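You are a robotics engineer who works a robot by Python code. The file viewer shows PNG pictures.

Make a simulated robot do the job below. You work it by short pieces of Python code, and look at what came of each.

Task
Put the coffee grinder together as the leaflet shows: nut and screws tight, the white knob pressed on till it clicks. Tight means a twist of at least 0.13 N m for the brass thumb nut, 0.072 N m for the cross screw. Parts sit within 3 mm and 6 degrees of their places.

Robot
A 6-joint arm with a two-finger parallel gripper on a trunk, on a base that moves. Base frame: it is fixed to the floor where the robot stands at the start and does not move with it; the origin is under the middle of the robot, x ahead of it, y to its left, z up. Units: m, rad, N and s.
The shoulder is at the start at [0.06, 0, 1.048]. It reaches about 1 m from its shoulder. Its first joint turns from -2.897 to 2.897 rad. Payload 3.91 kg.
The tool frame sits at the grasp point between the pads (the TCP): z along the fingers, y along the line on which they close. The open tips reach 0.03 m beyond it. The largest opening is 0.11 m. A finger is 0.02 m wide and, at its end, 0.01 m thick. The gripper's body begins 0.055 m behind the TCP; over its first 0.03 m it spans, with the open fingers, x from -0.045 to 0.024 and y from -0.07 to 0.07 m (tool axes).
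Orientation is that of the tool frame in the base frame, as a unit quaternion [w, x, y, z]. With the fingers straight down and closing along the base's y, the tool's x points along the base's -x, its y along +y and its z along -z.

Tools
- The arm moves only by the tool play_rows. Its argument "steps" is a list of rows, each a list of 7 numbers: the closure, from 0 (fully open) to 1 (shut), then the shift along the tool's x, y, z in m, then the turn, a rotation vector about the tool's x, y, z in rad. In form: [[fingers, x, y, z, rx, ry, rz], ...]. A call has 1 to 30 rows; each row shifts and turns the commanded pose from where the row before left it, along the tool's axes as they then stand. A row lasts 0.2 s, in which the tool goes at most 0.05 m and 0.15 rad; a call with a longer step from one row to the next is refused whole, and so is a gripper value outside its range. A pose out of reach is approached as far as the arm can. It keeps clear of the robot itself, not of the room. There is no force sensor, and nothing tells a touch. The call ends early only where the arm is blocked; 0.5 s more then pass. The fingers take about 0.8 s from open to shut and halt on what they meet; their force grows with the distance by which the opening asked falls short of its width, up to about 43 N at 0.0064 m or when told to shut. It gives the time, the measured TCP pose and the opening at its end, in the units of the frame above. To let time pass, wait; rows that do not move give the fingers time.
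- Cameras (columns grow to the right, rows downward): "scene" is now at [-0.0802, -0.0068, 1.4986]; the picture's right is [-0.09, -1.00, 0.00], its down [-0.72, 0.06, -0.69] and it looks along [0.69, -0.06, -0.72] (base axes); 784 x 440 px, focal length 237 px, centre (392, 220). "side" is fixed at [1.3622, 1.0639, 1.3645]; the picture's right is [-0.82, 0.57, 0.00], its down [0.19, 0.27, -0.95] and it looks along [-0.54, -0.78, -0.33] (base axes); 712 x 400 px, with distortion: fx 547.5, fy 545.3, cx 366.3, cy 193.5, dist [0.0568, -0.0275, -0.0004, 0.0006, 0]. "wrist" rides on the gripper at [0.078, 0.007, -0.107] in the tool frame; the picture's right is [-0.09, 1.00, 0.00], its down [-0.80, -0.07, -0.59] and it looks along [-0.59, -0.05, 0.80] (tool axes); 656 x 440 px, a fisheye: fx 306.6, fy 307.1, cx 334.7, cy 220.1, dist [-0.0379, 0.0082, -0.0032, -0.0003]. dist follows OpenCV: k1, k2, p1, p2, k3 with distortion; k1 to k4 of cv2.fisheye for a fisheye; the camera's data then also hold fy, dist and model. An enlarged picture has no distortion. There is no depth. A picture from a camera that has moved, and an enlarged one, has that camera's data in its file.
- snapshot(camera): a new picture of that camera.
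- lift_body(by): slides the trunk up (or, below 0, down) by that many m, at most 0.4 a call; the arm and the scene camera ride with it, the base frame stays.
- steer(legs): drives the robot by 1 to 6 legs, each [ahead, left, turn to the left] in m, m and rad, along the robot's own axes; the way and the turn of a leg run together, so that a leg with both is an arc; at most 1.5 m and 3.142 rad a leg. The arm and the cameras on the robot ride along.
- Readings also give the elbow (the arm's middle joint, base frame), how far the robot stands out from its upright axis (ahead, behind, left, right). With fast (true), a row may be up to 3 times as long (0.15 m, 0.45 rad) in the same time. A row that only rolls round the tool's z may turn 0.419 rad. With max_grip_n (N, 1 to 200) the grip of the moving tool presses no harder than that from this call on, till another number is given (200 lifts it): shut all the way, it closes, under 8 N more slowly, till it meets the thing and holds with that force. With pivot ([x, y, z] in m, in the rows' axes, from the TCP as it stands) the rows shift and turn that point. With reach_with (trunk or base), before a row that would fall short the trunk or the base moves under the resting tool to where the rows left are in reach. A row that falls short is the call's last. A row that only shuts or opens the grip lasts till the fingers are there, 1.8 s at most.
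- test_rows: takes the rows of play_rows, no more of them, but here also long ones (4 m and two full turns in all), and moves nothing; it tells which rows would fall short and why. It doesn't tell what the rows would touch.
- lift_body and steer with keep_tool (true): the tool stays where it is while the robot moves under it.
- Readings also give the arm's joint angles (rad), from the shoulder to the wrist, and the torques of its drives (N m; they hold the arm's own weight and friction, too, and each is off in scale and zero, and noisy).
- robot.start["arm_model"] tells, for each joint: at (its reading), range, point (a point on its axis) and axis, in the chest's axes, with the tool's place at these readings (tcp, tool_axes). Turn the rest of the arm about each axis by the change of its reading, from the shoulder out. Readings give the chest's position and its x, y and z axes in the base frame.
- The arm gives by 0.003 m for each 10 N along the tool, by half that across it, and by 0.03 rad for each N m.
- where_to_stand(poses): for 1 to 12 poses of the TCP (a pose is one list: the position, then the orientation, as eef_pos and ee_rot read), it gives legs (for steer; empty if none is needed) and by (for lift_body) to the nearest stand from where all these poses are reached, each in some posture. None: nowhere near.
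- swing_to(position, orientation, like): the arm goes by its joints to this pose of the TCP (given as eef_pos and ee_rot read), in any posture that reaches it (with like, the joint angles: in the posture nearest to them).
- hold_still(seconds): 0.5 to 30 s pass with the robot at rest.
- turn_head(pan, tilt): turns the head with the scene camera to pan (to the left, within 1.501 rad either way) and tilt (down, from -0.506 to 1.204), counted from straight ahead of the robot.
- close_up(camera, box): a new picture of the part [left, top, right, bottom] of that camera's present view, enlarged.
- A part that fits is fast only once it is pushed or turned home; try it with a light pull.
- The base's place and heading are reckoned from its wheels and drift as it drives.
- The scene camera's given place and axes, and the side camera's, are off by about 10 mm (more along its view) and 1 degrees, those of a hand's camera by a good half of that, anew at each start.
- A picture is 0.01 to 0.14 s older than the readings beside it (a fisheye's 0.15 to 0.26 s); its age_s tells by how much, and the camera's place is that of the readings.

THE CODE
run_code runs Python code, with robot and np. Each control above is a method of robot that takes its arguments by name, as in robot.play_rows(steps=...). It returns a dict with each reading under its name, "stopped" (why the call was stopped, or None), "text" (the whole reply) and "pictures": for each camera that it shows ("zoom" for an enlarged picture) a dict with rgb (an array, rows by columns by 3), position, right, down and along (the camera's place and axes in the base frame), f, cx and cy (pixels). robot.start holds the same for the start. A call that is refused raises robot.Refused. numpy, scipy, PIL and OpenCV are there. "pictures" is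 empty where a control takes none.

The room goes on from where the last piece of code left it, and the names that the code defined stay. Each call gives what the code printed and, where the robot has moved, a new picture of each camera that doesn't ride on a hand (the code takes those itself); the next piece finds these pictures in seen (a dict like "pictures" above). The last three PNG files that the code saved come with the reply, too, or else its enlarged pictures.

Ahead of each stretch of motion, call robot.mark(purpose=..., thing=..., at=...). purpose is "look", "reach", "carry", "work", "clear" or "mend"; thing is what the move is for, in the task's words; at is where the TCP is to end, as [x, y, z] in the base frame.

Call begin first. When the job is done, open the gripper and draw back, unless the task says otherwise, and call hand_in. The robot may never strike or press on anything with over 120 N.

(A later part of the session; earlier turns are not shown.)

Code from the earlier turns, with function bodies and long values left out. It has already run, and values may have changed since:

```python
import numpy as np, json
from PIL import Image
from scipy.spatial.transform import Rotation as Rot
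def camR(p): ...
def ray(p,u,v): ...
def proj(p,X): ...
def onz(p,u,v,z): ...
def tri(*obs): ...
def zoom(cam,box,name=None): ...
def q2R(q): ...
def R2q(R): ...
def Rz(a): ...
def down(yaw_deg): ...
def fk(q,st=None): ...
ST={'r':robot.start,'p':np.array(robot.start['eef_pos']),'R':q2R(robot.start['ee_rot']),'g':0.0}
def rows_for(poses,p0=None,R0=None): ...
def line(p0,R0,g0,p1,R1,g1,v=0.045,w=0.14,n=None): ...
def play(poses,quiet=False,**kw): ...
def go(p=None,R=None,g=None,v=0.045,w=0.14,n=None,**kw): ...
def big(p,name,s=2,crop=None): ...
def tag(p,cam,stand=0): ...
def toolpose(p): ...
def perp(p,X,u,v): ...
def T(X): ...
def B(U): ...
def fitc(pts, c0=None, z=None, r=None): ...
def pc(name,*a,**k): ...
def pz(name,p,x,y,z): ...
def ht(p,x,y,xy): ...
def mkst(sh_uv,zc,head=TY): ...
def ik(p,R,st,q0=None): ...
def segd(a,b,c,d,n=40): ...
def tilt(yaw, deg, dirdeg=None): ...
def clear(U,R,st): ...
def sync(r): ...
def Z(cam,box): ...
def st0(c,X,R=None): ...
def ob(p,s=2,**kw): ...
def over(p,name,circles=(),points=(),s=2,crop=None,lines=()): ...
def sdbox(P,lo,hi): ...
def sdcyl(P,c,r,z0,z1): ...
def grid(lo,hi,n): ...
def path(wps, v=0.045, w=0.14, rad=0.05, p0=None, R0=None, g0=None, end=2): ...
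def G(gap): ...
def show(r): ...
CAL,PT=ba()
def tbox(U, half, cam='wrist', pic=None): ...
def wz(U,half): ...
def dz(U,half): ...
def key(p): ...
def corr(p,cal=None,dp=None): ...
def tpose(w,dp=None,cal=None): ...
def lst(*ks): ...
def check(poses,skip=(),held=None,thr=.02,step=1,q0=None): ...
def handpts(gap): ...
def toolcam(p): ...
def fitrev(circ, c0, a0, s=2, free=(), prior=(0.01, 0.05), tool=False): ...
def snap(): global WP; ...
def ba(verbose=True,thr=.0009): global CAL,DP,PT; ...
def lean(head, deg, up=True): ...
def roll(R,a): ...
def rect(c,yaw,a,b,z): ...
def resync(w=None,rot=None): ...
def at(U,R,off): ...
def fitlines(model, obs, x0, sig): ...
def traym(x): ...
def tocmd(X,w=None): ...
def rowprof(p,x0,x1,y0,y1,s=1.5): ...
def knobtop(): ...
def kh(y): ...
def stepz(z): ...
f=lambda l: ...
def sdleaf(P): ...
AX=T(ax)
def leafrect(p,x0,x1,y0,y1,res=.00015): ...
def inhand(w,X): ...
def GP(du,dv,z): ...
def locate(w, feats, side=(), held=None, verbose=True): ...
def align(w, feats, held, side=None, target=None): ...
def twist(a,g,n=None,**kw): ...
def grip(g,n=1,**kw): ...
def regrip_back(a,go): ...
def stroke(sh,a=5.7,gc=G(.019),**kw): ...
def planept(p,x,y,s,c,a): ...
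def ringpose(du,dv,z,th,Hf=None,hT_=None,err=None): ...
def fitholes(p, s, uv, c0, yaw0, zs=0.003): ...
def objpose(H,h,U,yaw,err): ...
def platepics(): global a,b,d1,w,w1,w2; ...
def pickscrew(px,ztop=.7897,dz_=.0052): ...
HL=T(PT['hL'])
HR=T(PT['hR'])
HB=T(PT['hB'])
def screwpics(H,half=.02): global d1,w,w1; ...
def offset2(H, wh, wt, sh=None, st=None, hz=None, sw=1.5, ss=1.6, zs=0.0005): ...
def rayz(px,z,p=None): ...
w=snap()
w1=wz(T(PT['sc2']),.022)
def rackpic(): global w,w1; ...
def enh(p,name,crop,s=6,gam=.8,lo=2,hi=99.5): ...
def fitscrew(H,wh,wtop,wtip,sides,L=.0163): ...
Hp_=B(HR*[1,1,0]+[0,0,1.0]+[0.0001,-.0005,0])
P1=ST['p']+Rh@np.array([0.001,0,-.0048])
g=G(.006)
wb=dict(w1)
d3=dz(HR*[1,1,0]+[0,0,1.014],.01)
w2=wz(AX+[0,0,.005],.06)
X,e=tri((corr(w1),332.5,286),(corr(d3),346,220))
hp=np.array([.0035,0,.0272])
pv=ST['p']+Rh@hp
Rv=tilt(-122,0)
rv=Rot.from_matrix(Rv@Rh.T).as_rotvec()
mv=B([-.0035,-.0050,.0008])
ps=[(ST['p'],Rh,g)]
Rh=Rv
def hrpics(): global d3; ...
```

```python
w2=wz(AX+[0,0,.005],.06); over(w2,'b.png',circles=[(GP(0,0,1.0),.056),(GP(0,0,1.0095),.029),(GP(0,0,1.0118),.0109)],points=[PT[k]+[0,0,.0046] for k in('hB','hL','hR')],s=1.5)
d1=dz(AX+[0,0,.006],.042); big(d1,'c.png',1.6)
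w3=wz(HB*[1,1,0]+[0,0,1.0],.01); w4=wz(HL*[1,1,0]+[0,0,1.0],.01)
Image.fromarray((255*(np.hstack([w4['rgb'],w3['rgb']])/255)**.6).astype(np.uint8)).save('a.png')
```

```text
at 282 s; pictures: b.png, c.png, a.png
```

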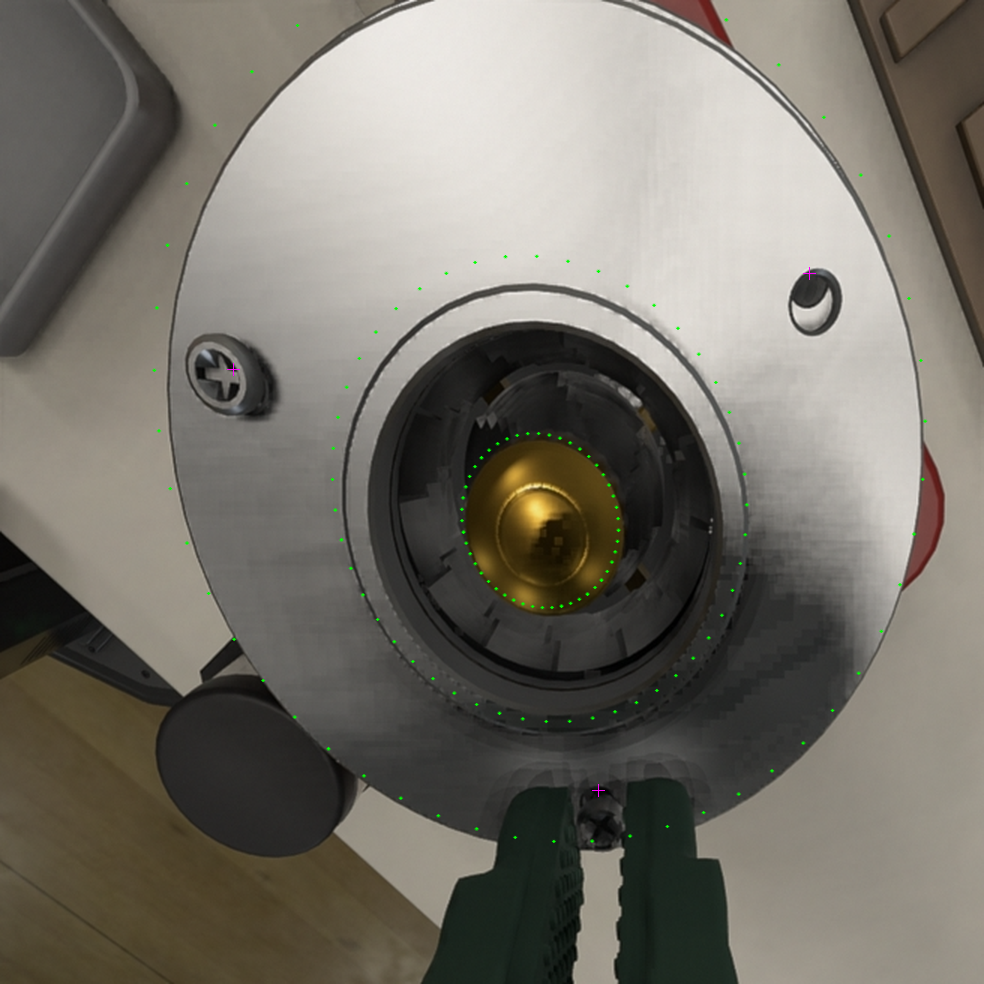

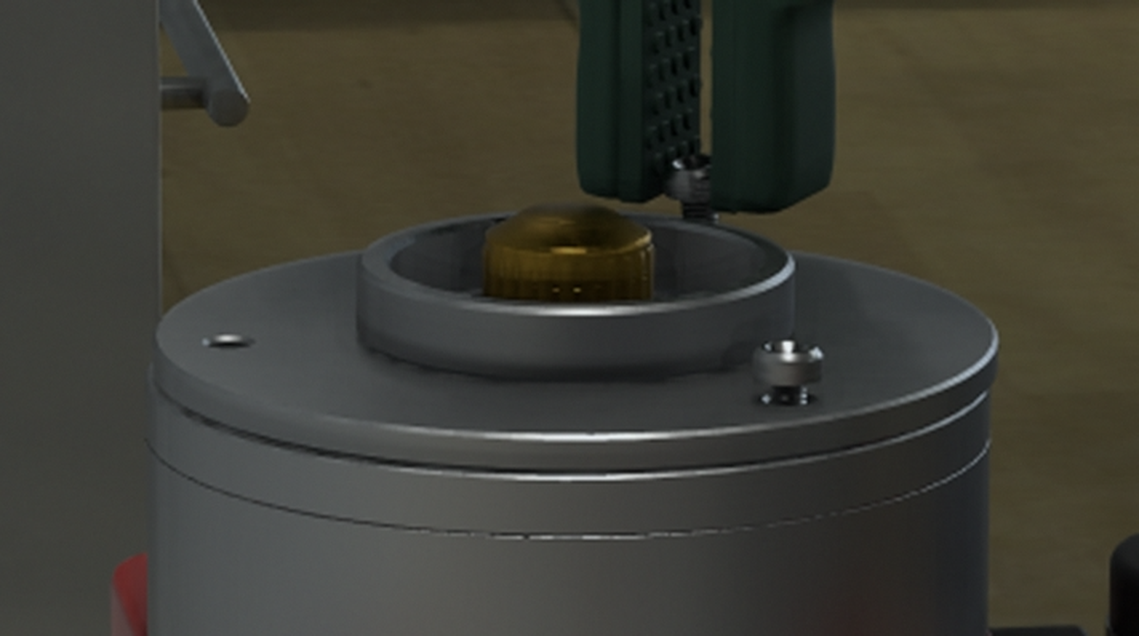

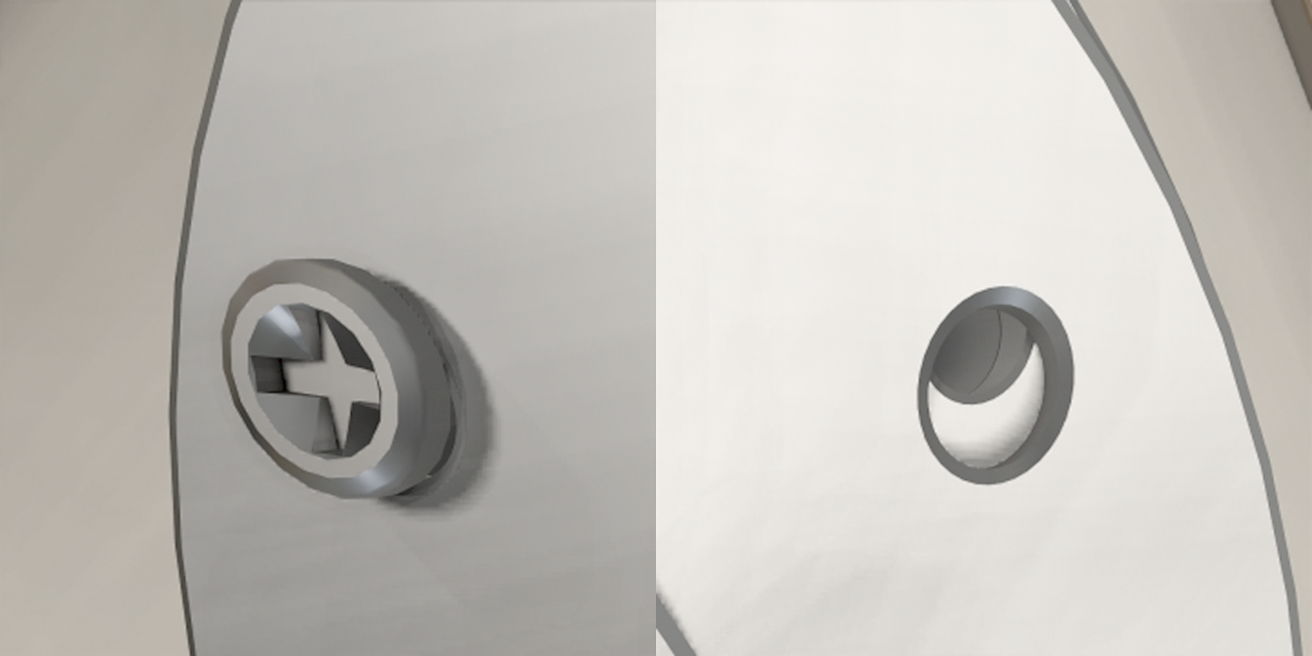

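```python
def hrfit(nut,hb_head,hb_plate,whole,wtop,stop,s2=1.5):
    feats=[(w2,s2,GP(0,0,1.0118),nut)]
    if hb_head: feats.append((w3,1,PT['hB'],hb_head))
    locate(w,feats)
    pb=T(onz(corr(w3),*hb_plate,1.0))-HB; pr=T(onz(corr(w1),*whole,1.0))-HR
    X,e=tri((corr(w1),*wtop),(corr(d3),*stop)); print('plate at B',(pb*1000).round(1)[:2],'at R',(pr*1000).round(1)[:2],'head top rel hR',((T(X)-HR)*1000).round(1),e,'in hand',(inhand(w,X)[0]*1000).round(1)); return X
X=hrfit((545,526),(322,333),(340,385.5),(336.7,319.3),(349,404),(365.5,201.75))
t,R=tpose(w)
wb=dict(w1); wb['rgb']=(255*(w1['rgb']/255)**.7).astype(np.uint8)
ims=[]
for th in (8,12,16):
    a=R@np.array([np.sin(np.radians(th)),0,-np.cos(np.radians(th))]); e1=R[:,1]; Ma=np.stack([e1,np.cross(a,e1),a],1)
    over(wb,'a.png',circles=[(X,.0036,Ma),(X-a*.0042,.0045,Ma),(X-a*.0135,.0025,Ma)],s=3,crop=(780,760,1300,1450)); ims.append(np.array(Image.open('a.png'))); print(th,'tip',((T(X-a*.0176)-HR)*1000).round(1))
Image.fromarray(np.hstack(ims)).save('a.png')
```

```text
res(sig) [ 1.1  1.7 -1.  -1.4] est-cmd [-0.2 -2.3  1.8]
plate at B [-0.9 -2.1] at R [-2.2 -1.4] head top rel hR [-0.6 -1.5 17.9] [0.0, 0.0] in hand [ 2.4  0.1 27. ]
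8 tip [-1.8 -3.6  0.4]
12 tip [-2.4 -4.6  0.6]
16 tip [-3.1 -5.6  0.9]
at 282 s; pictures: a.png
```

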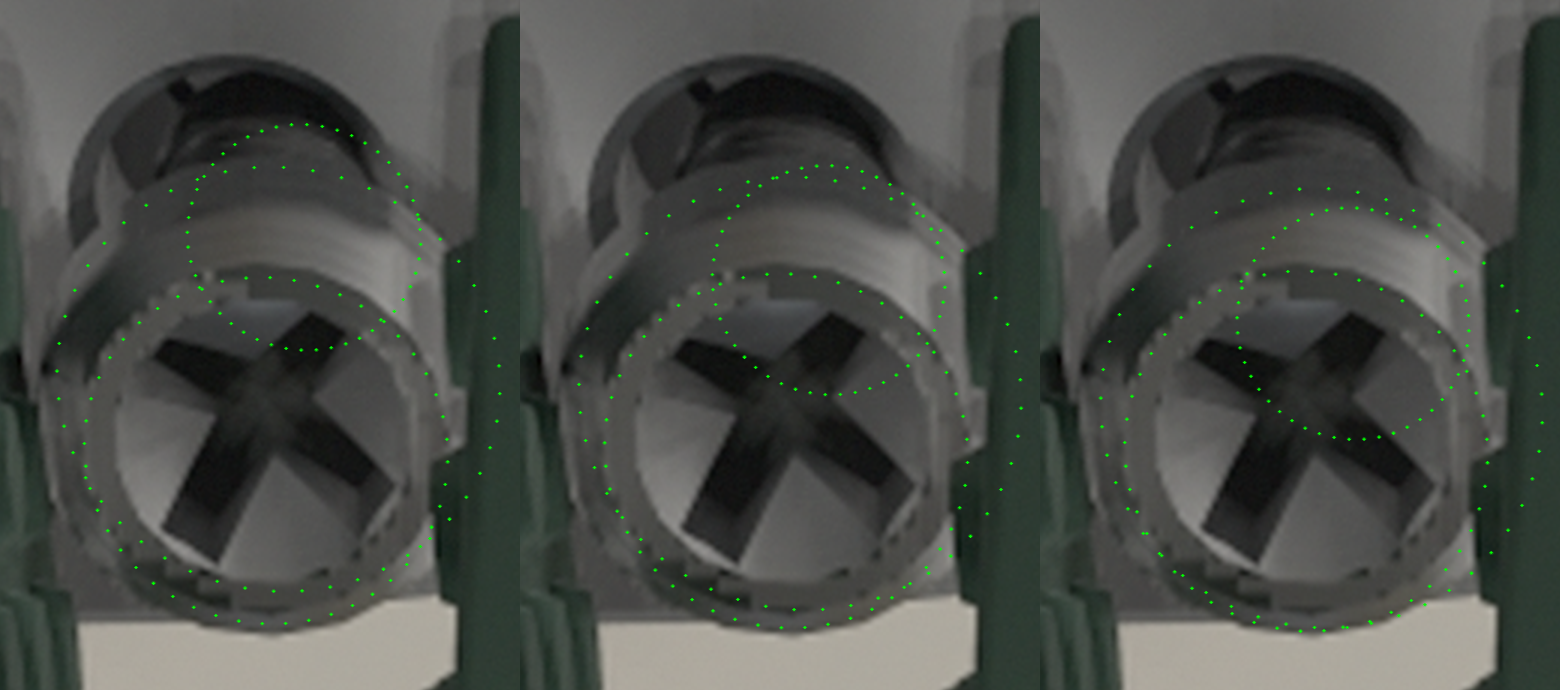

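```python
P1=ST['p']+[0,0,-.003]
play([(ST['p']+[0,0,-.0015],Rh,g),(P1,Rh,g)],quiet=True)
g=G(.002); play([(P1,Rh,g),(P1+[0,0,.0015],Rh,g),(P1+[0,0,.002],Rh,g)],max_grip_n=36)
hrpics()
def widepics():
    global w2,w3
    w2=wz(AX+[0,0,.005],.06); w3=wz(HB*[1,1,0]+[0,0,1.0],.01); wn=wz(AX+[0,0,.016],.012)
    Image.fromarray((255*(np.hstack([wn['rgb'],w3['rgb']])/255)**.6).astype(np.uint8)).save('c.png'); return wn
wn=widepics()
```

```text
t 284.4 U [0.4896 0.0463 1.0379] gap 0.0079 stop None err [-0.5 -3.3  0.5] rot [ 0.001 -0.001 -0.002] chest z 1.1155
  q [0.611, 0.475, 0.0, 1.826, 0.002, 0.841, 1.518] tau [0.41, -19.94, -0.22, -7.09, -1.12, -0.14, -0.01]
tcp est [0.4898 0.0465 1.037 ] read-cam [-0.4 -0.3  1.8] est-cmd [-0.3 -3.2 -0.5] rot [ 0.0025 -0.0019 -0.0029]
at 284 s; pictures: scene, side, a.png, b.png, c.png
```

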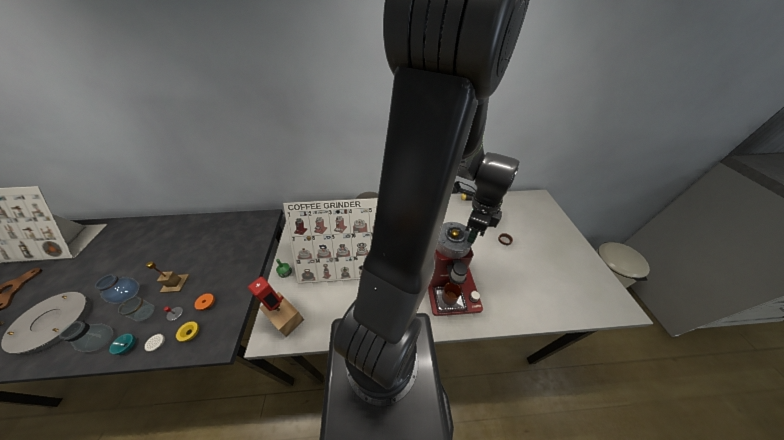

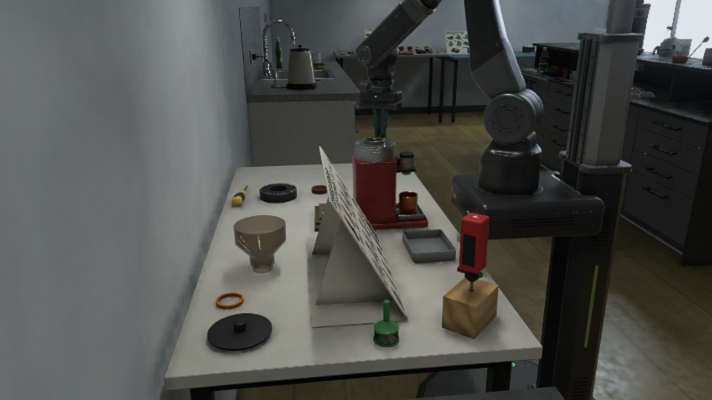

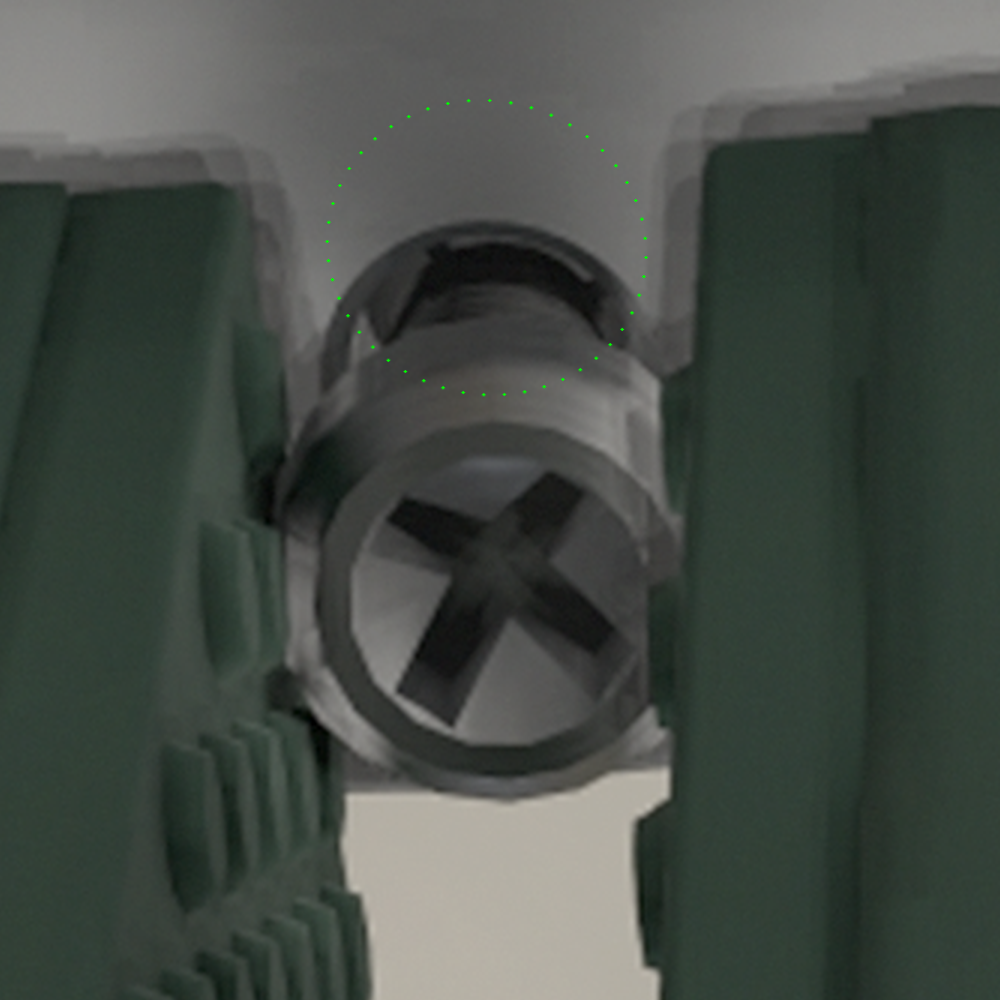

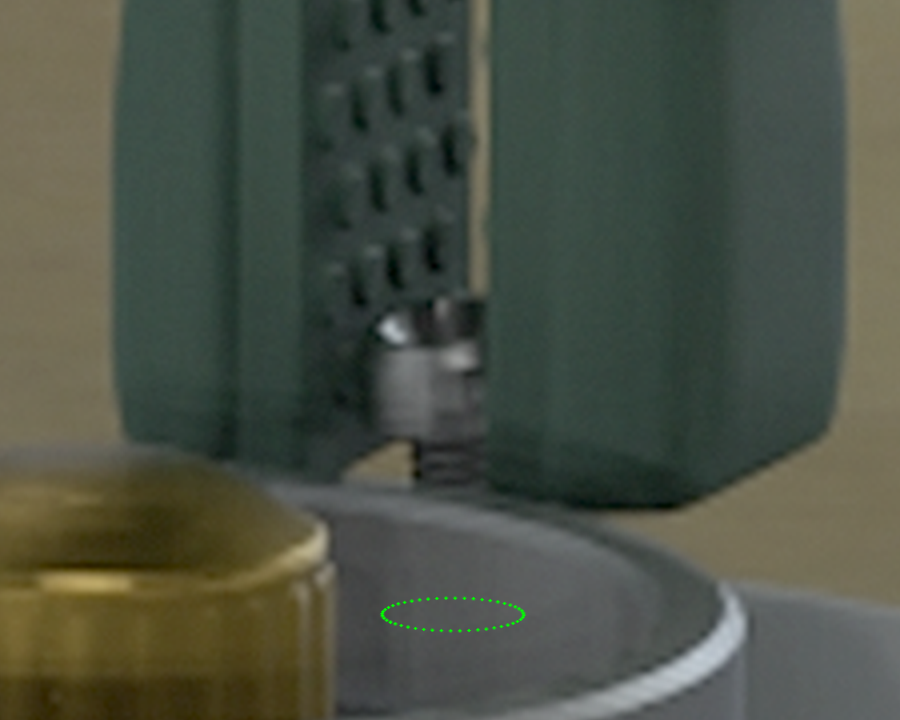

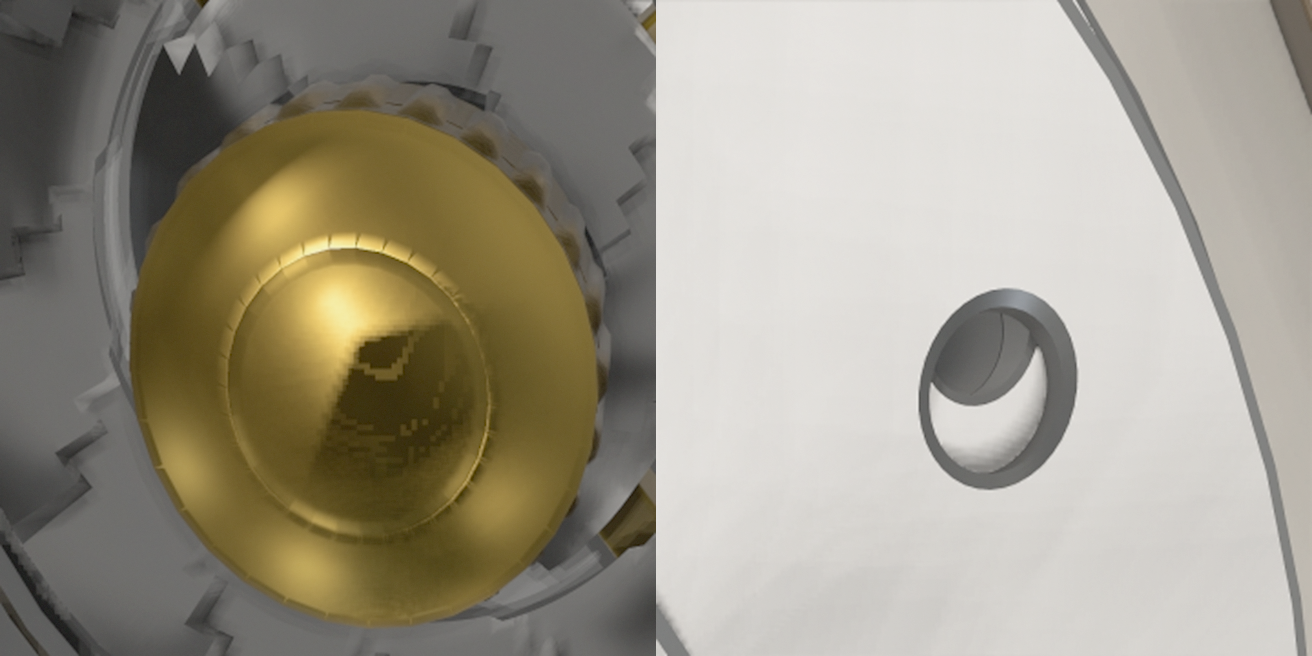

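```python
hp=np.array([.0024,0,.025]); pv=ST['p']+Rh@hp; rv=Rh[:,1]*np.radians(7)
print(T(Rot.from_rotvec(rv).as_matrix()@Rh[:,2]), T(Rh[:,0]))
mv=B([.0005,.0014,0]); ps=[(ST['p']+[0,0,.0012],Rh,g)]
for f_ in (.35,.7,1):
    Rr=Rot.from_rotvec(rv*f_).as_matrix()@Rh; ps.append((pv+mv*f_+[0,0,.0012]-Rr@hp,Rr,g))
check(ps,held=.009,thr=.01)
play(ps); Rh=ps[-1][1]
hrpics(); wn=widepics()
```

```text
[ 0.0646  0.1034 -0.9925] [0.5299 0.848  0.    ]
n 4 close: {('finger', 'collar'): (0.007, 3), ('finger', 'plate'): (0.008, 3)} 
 qmin [ 0.6   0.47  0.    1.79 -0.    0.84  1.36] qmax [0.67 0.48 0.   1.83 0.16 0.89 1.53] maxstep 0.06
t 285.5 U [0.488  0.0442 1.0381] gap 0.0079 stop None err [-1.1 -4.2 -0.1] rot [-0.001 -0.002 -0.001] chest z 1.1155
  q [0.681, 0.48, 0.0, 1.785, 0.154, 0.895, 1.353] tau [-0.2, -20.3, -0.41, -6.64, -0.66, 0.03, 0.0]
tcp est [0.488  0.0445 1.0378] read-cam [-0.  -0.5  0.6] est-cmd [-1.  -4.  -0.4] rot [ 0.0007  0.0001 -0.0025]
at 286 s; pictures: scene, side, a.png, b.png, c.png
```

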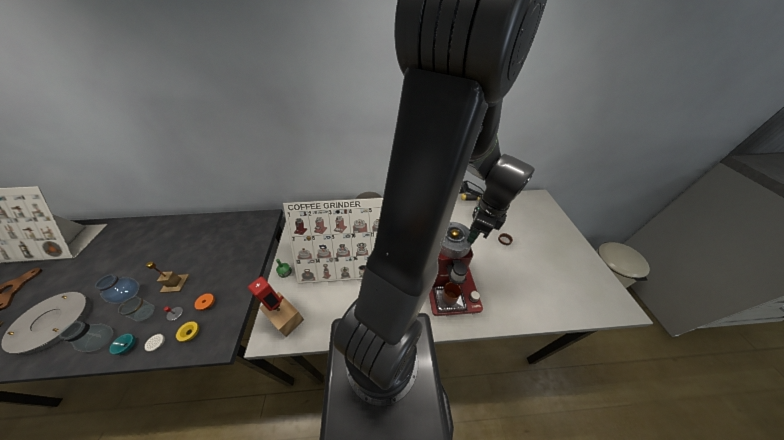

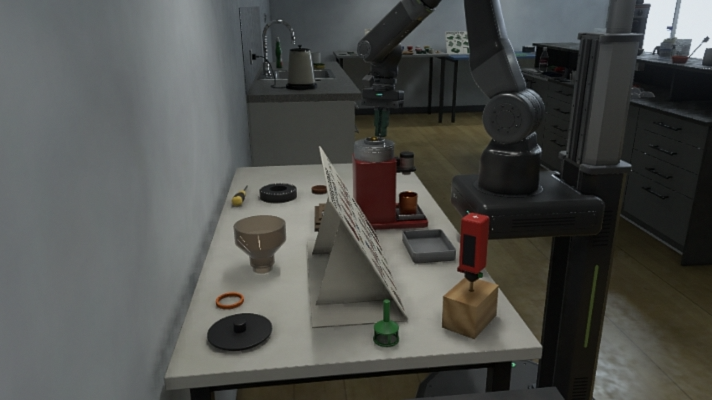

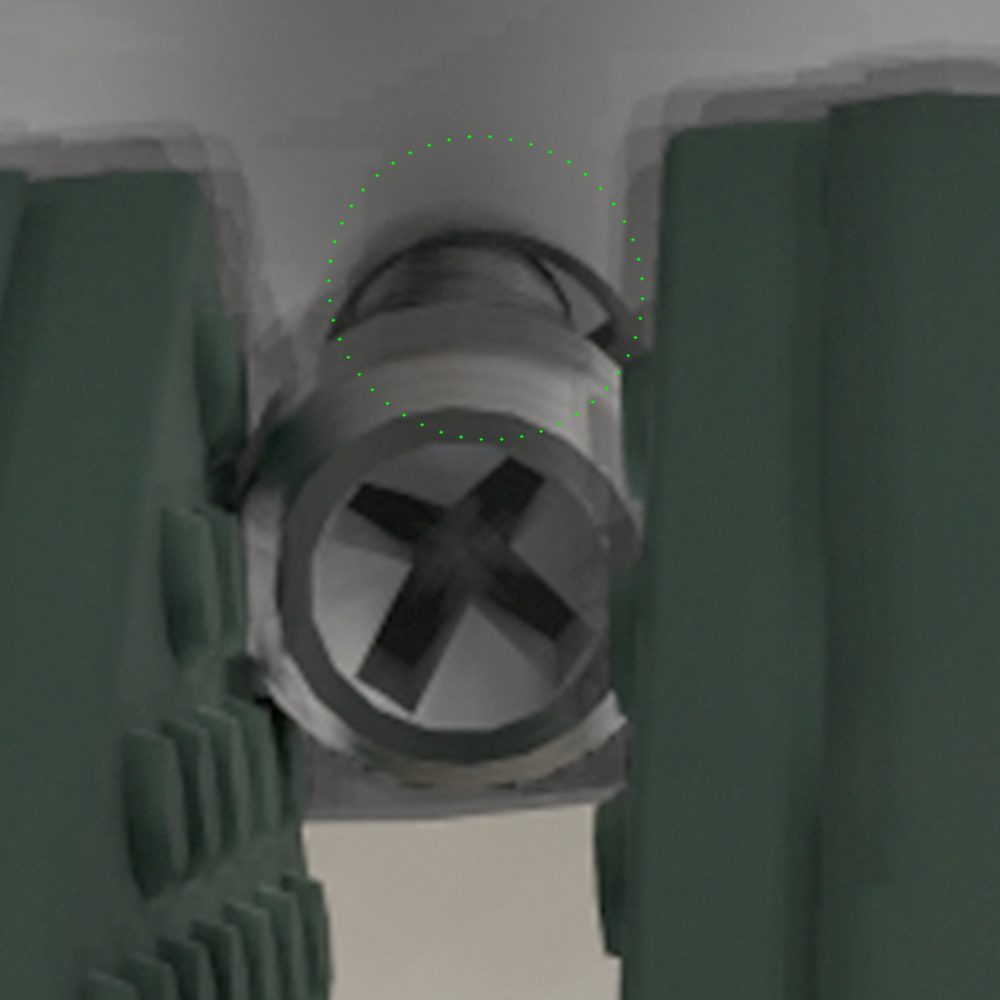

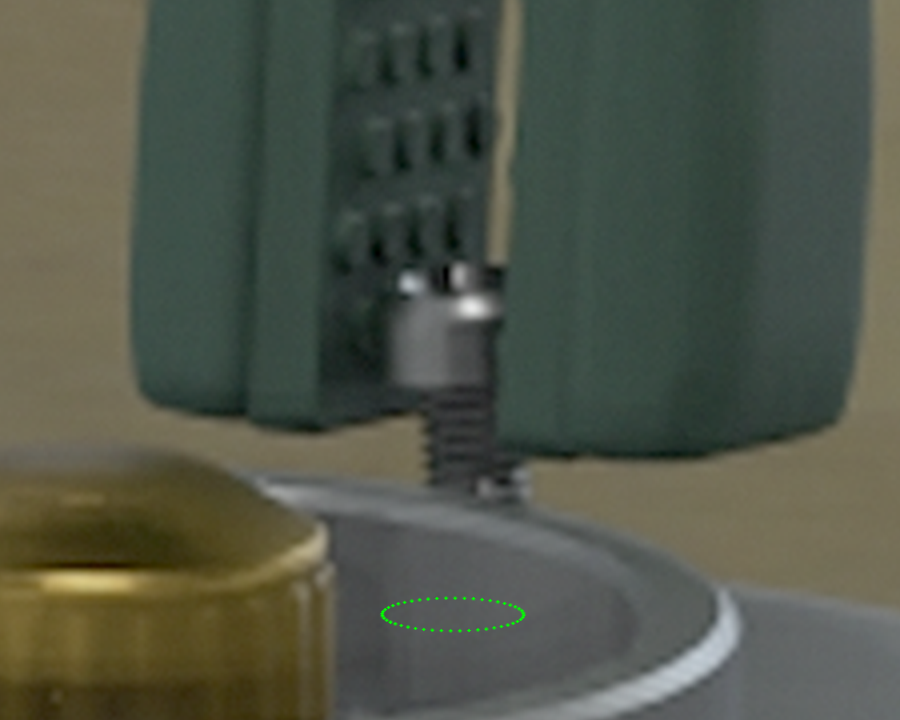

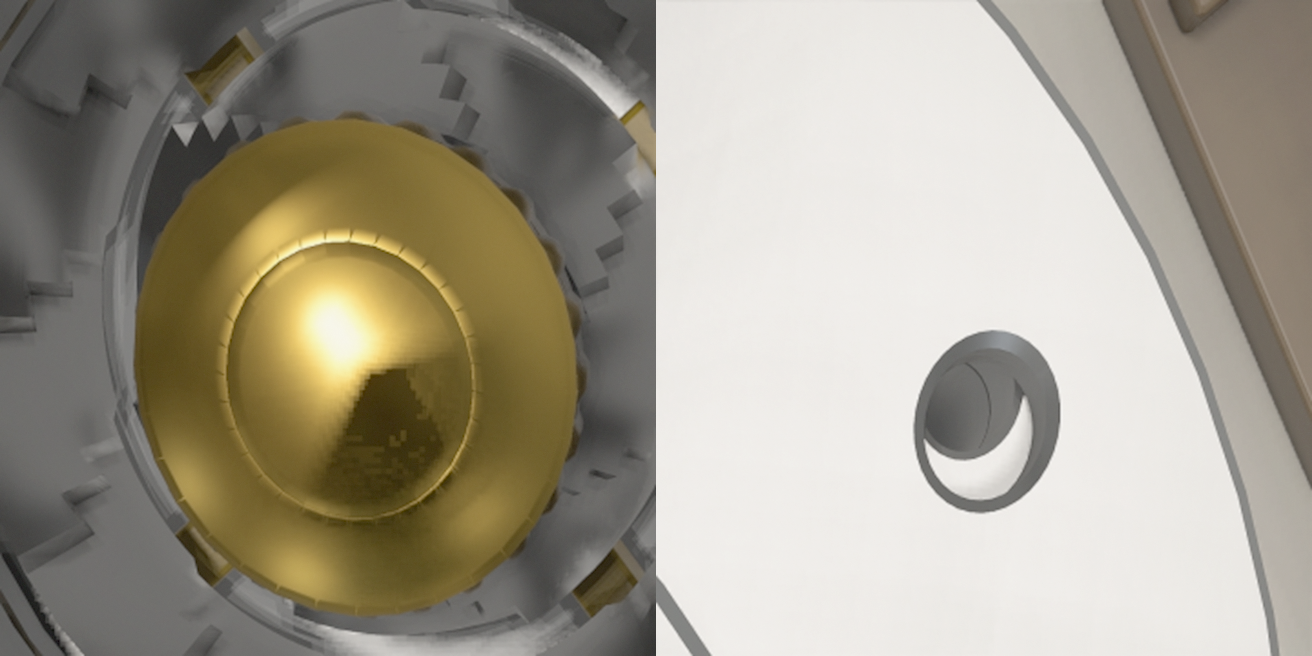

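```python
import inspect
hrpics()
```

```text
tcp est [0.488  0.0445 1.0378] read-cam [-0.  -0.5  0.6] est-cmd [-1.  -4.  -0.4] rot [ 0.0007  0.0001 -0.0025]
at 286 s; pictures: a.png, b.png
```

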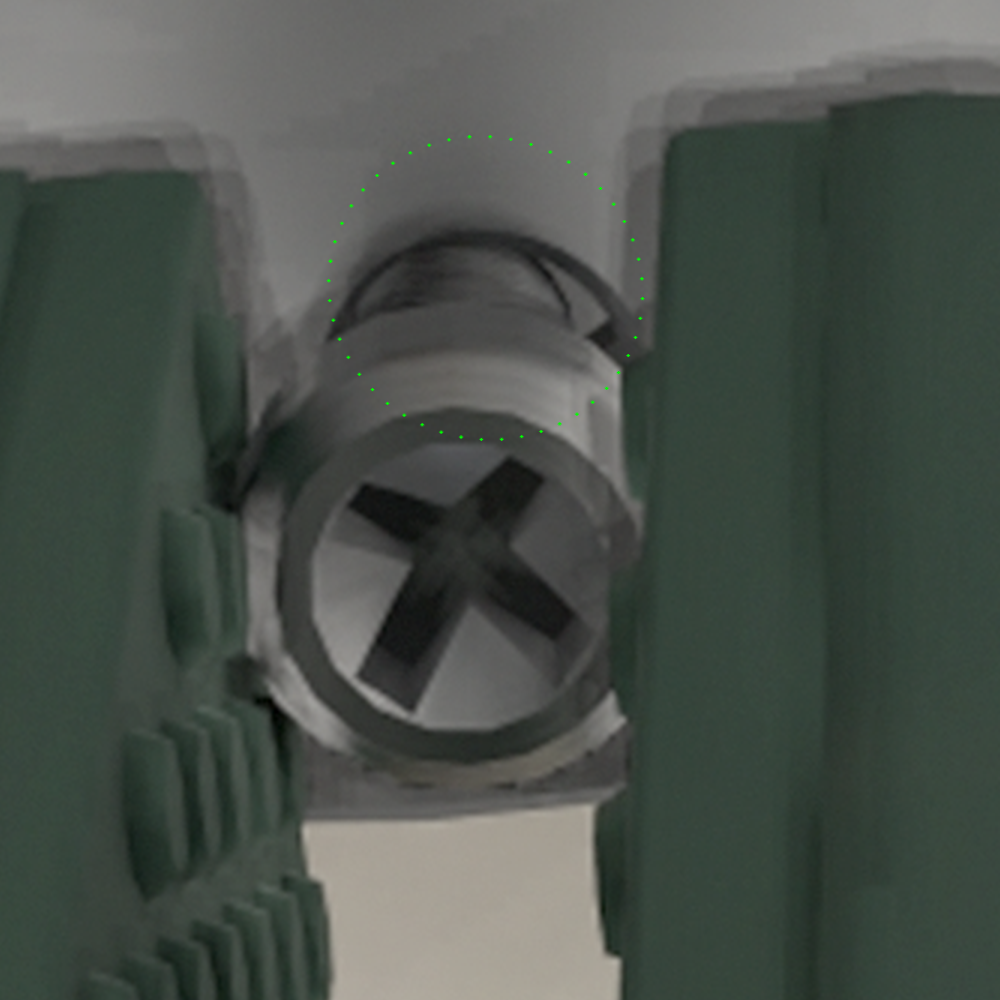

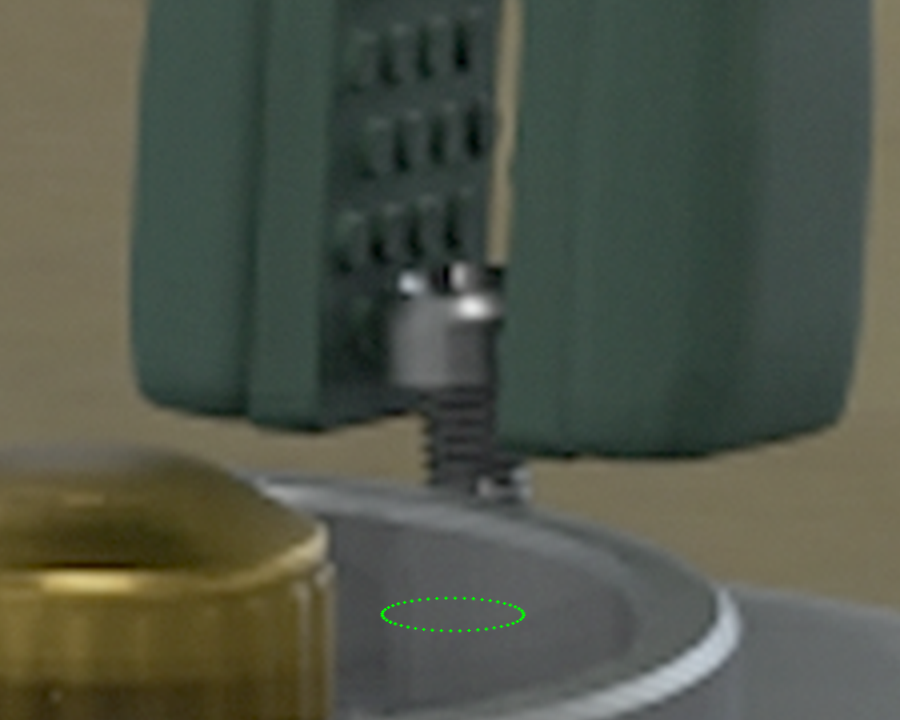

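```python
U=T(ST['p'])+[.0011,.0012,0]
robot.mark(purpose='mend',thing='cross screw',at=B(U).tolist())
play([(B(U),ST['R'],ST['g'])]*2)
hrpics(); wn=widepics()
```

```text
t 286.0 U [0.49   0.0461 1.0387] gap 0.0079 stop None err [-0.2 -3.5  0.5] rot [-0.001 -0.002 -0.001] chest z 1.1155
  q [0.675, 0.482, 0.0, 1.784, 0.152, 0.894, 1.36] tau [-0.4, -20.26, -0.3, -6.71, -0.58, 0.0, 0.0]
tcp est [0.4897 0.0461 1.0379] read-cam [0.6 0.1 1.6] est-cmd [-0.5 -3.6 -0.3] rot [-0.0016  0.0017 -0.0043]
at 286 s; pictures: scene, side, a.png, b.png, c.png
```

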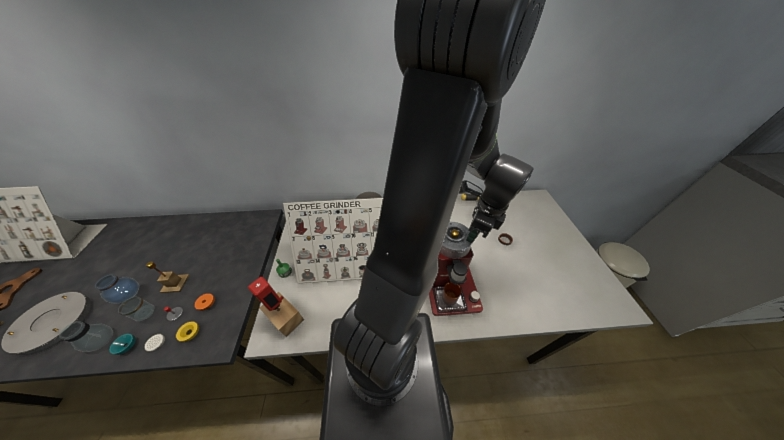

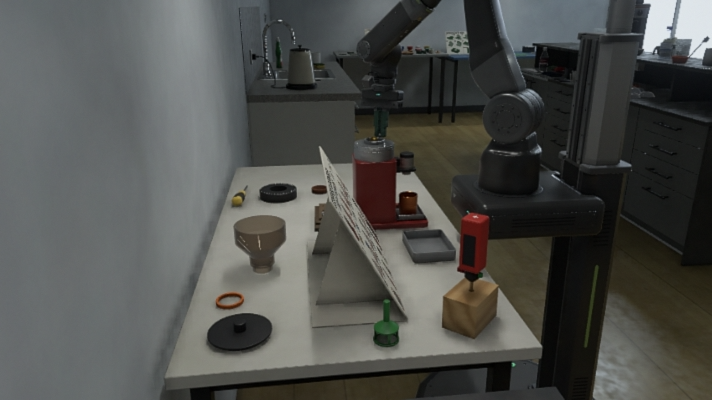

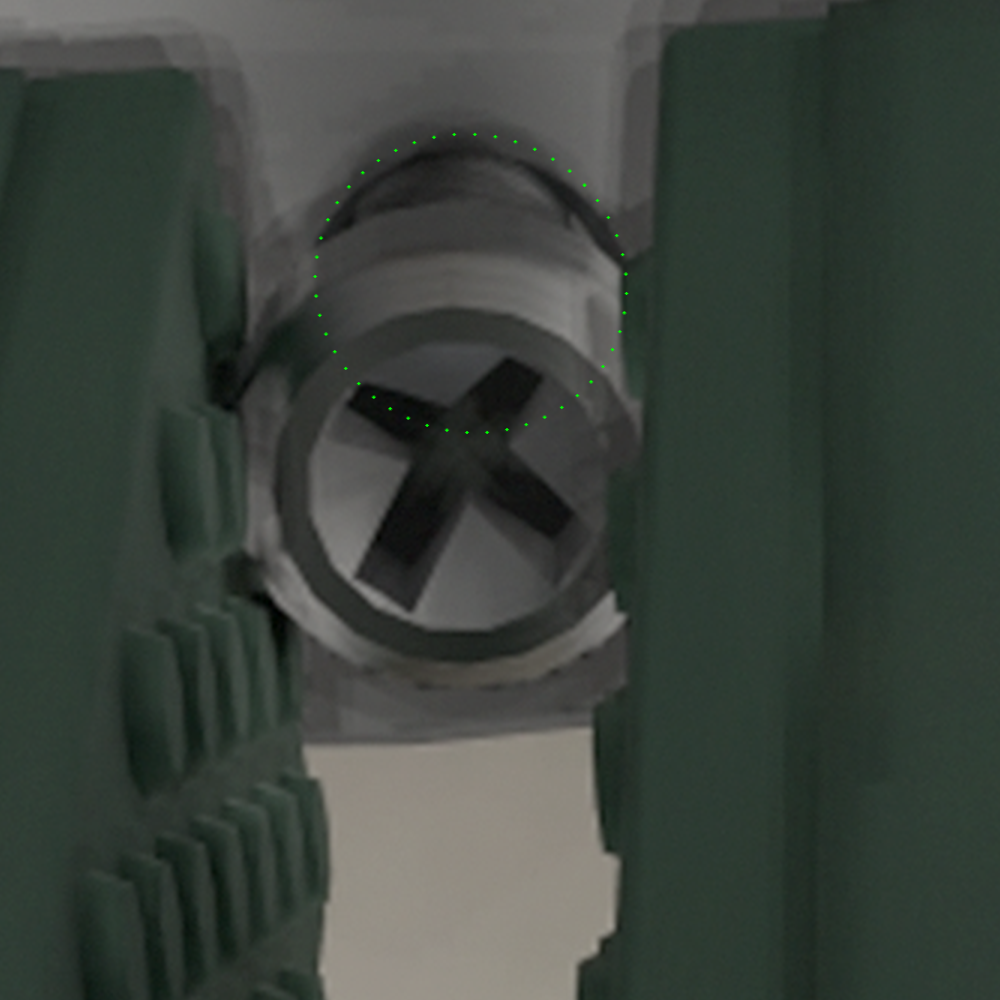

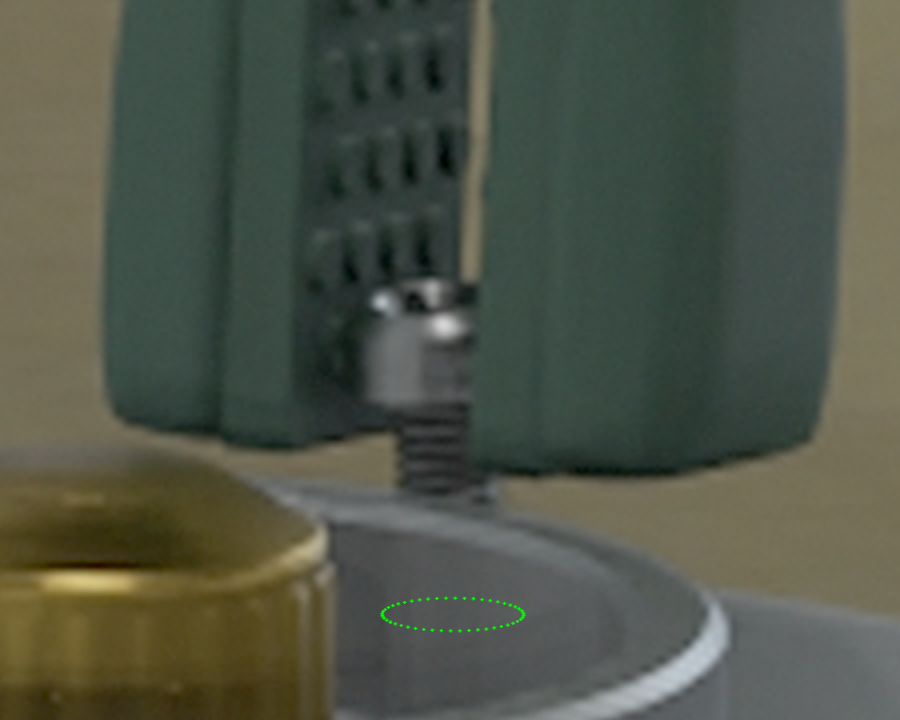

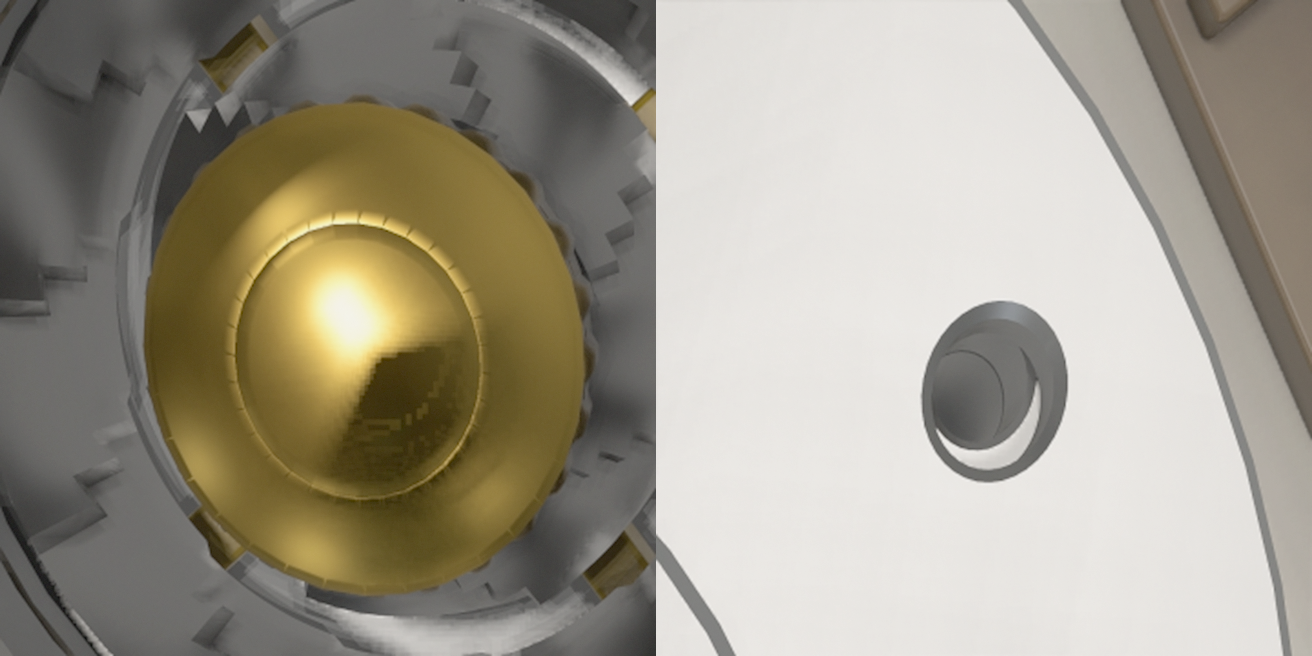

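```python
U=T(ST['p'])+[0.0001,-.0001,-.003]
play([(B(U+[0,0,.0015]),ST['R'],ST['g']),(B(U),ST['R'],ST['g']),(B(U),ST['R'],ST['g'])])
hrpics(); wn=widepics()
```

```text
t 286.7 U [0.4894 0.0459 1.0373] gap 0.0079 stop None err [-0.9 -3.7  2.1] rot [-0.001 -0.002 -0.001] chest z 1.1156
  q [0.677, 0.485, 0.0, 1.787, 0.155, 0.887, 1.354] tau [-0.1, -20.36, -0.38, -5.62, -0.63, -0.03, 0.02]
tcp est [0.489  0.046  1.0367] read-cam [ 0.9 -0.2  1.3] est-cmd [-1.3 -3.6  1.5] rot [-0.0012 -0.001  -0.0026]
at 287 s; pictures: scene, side, a.png, b.png, c.png
```

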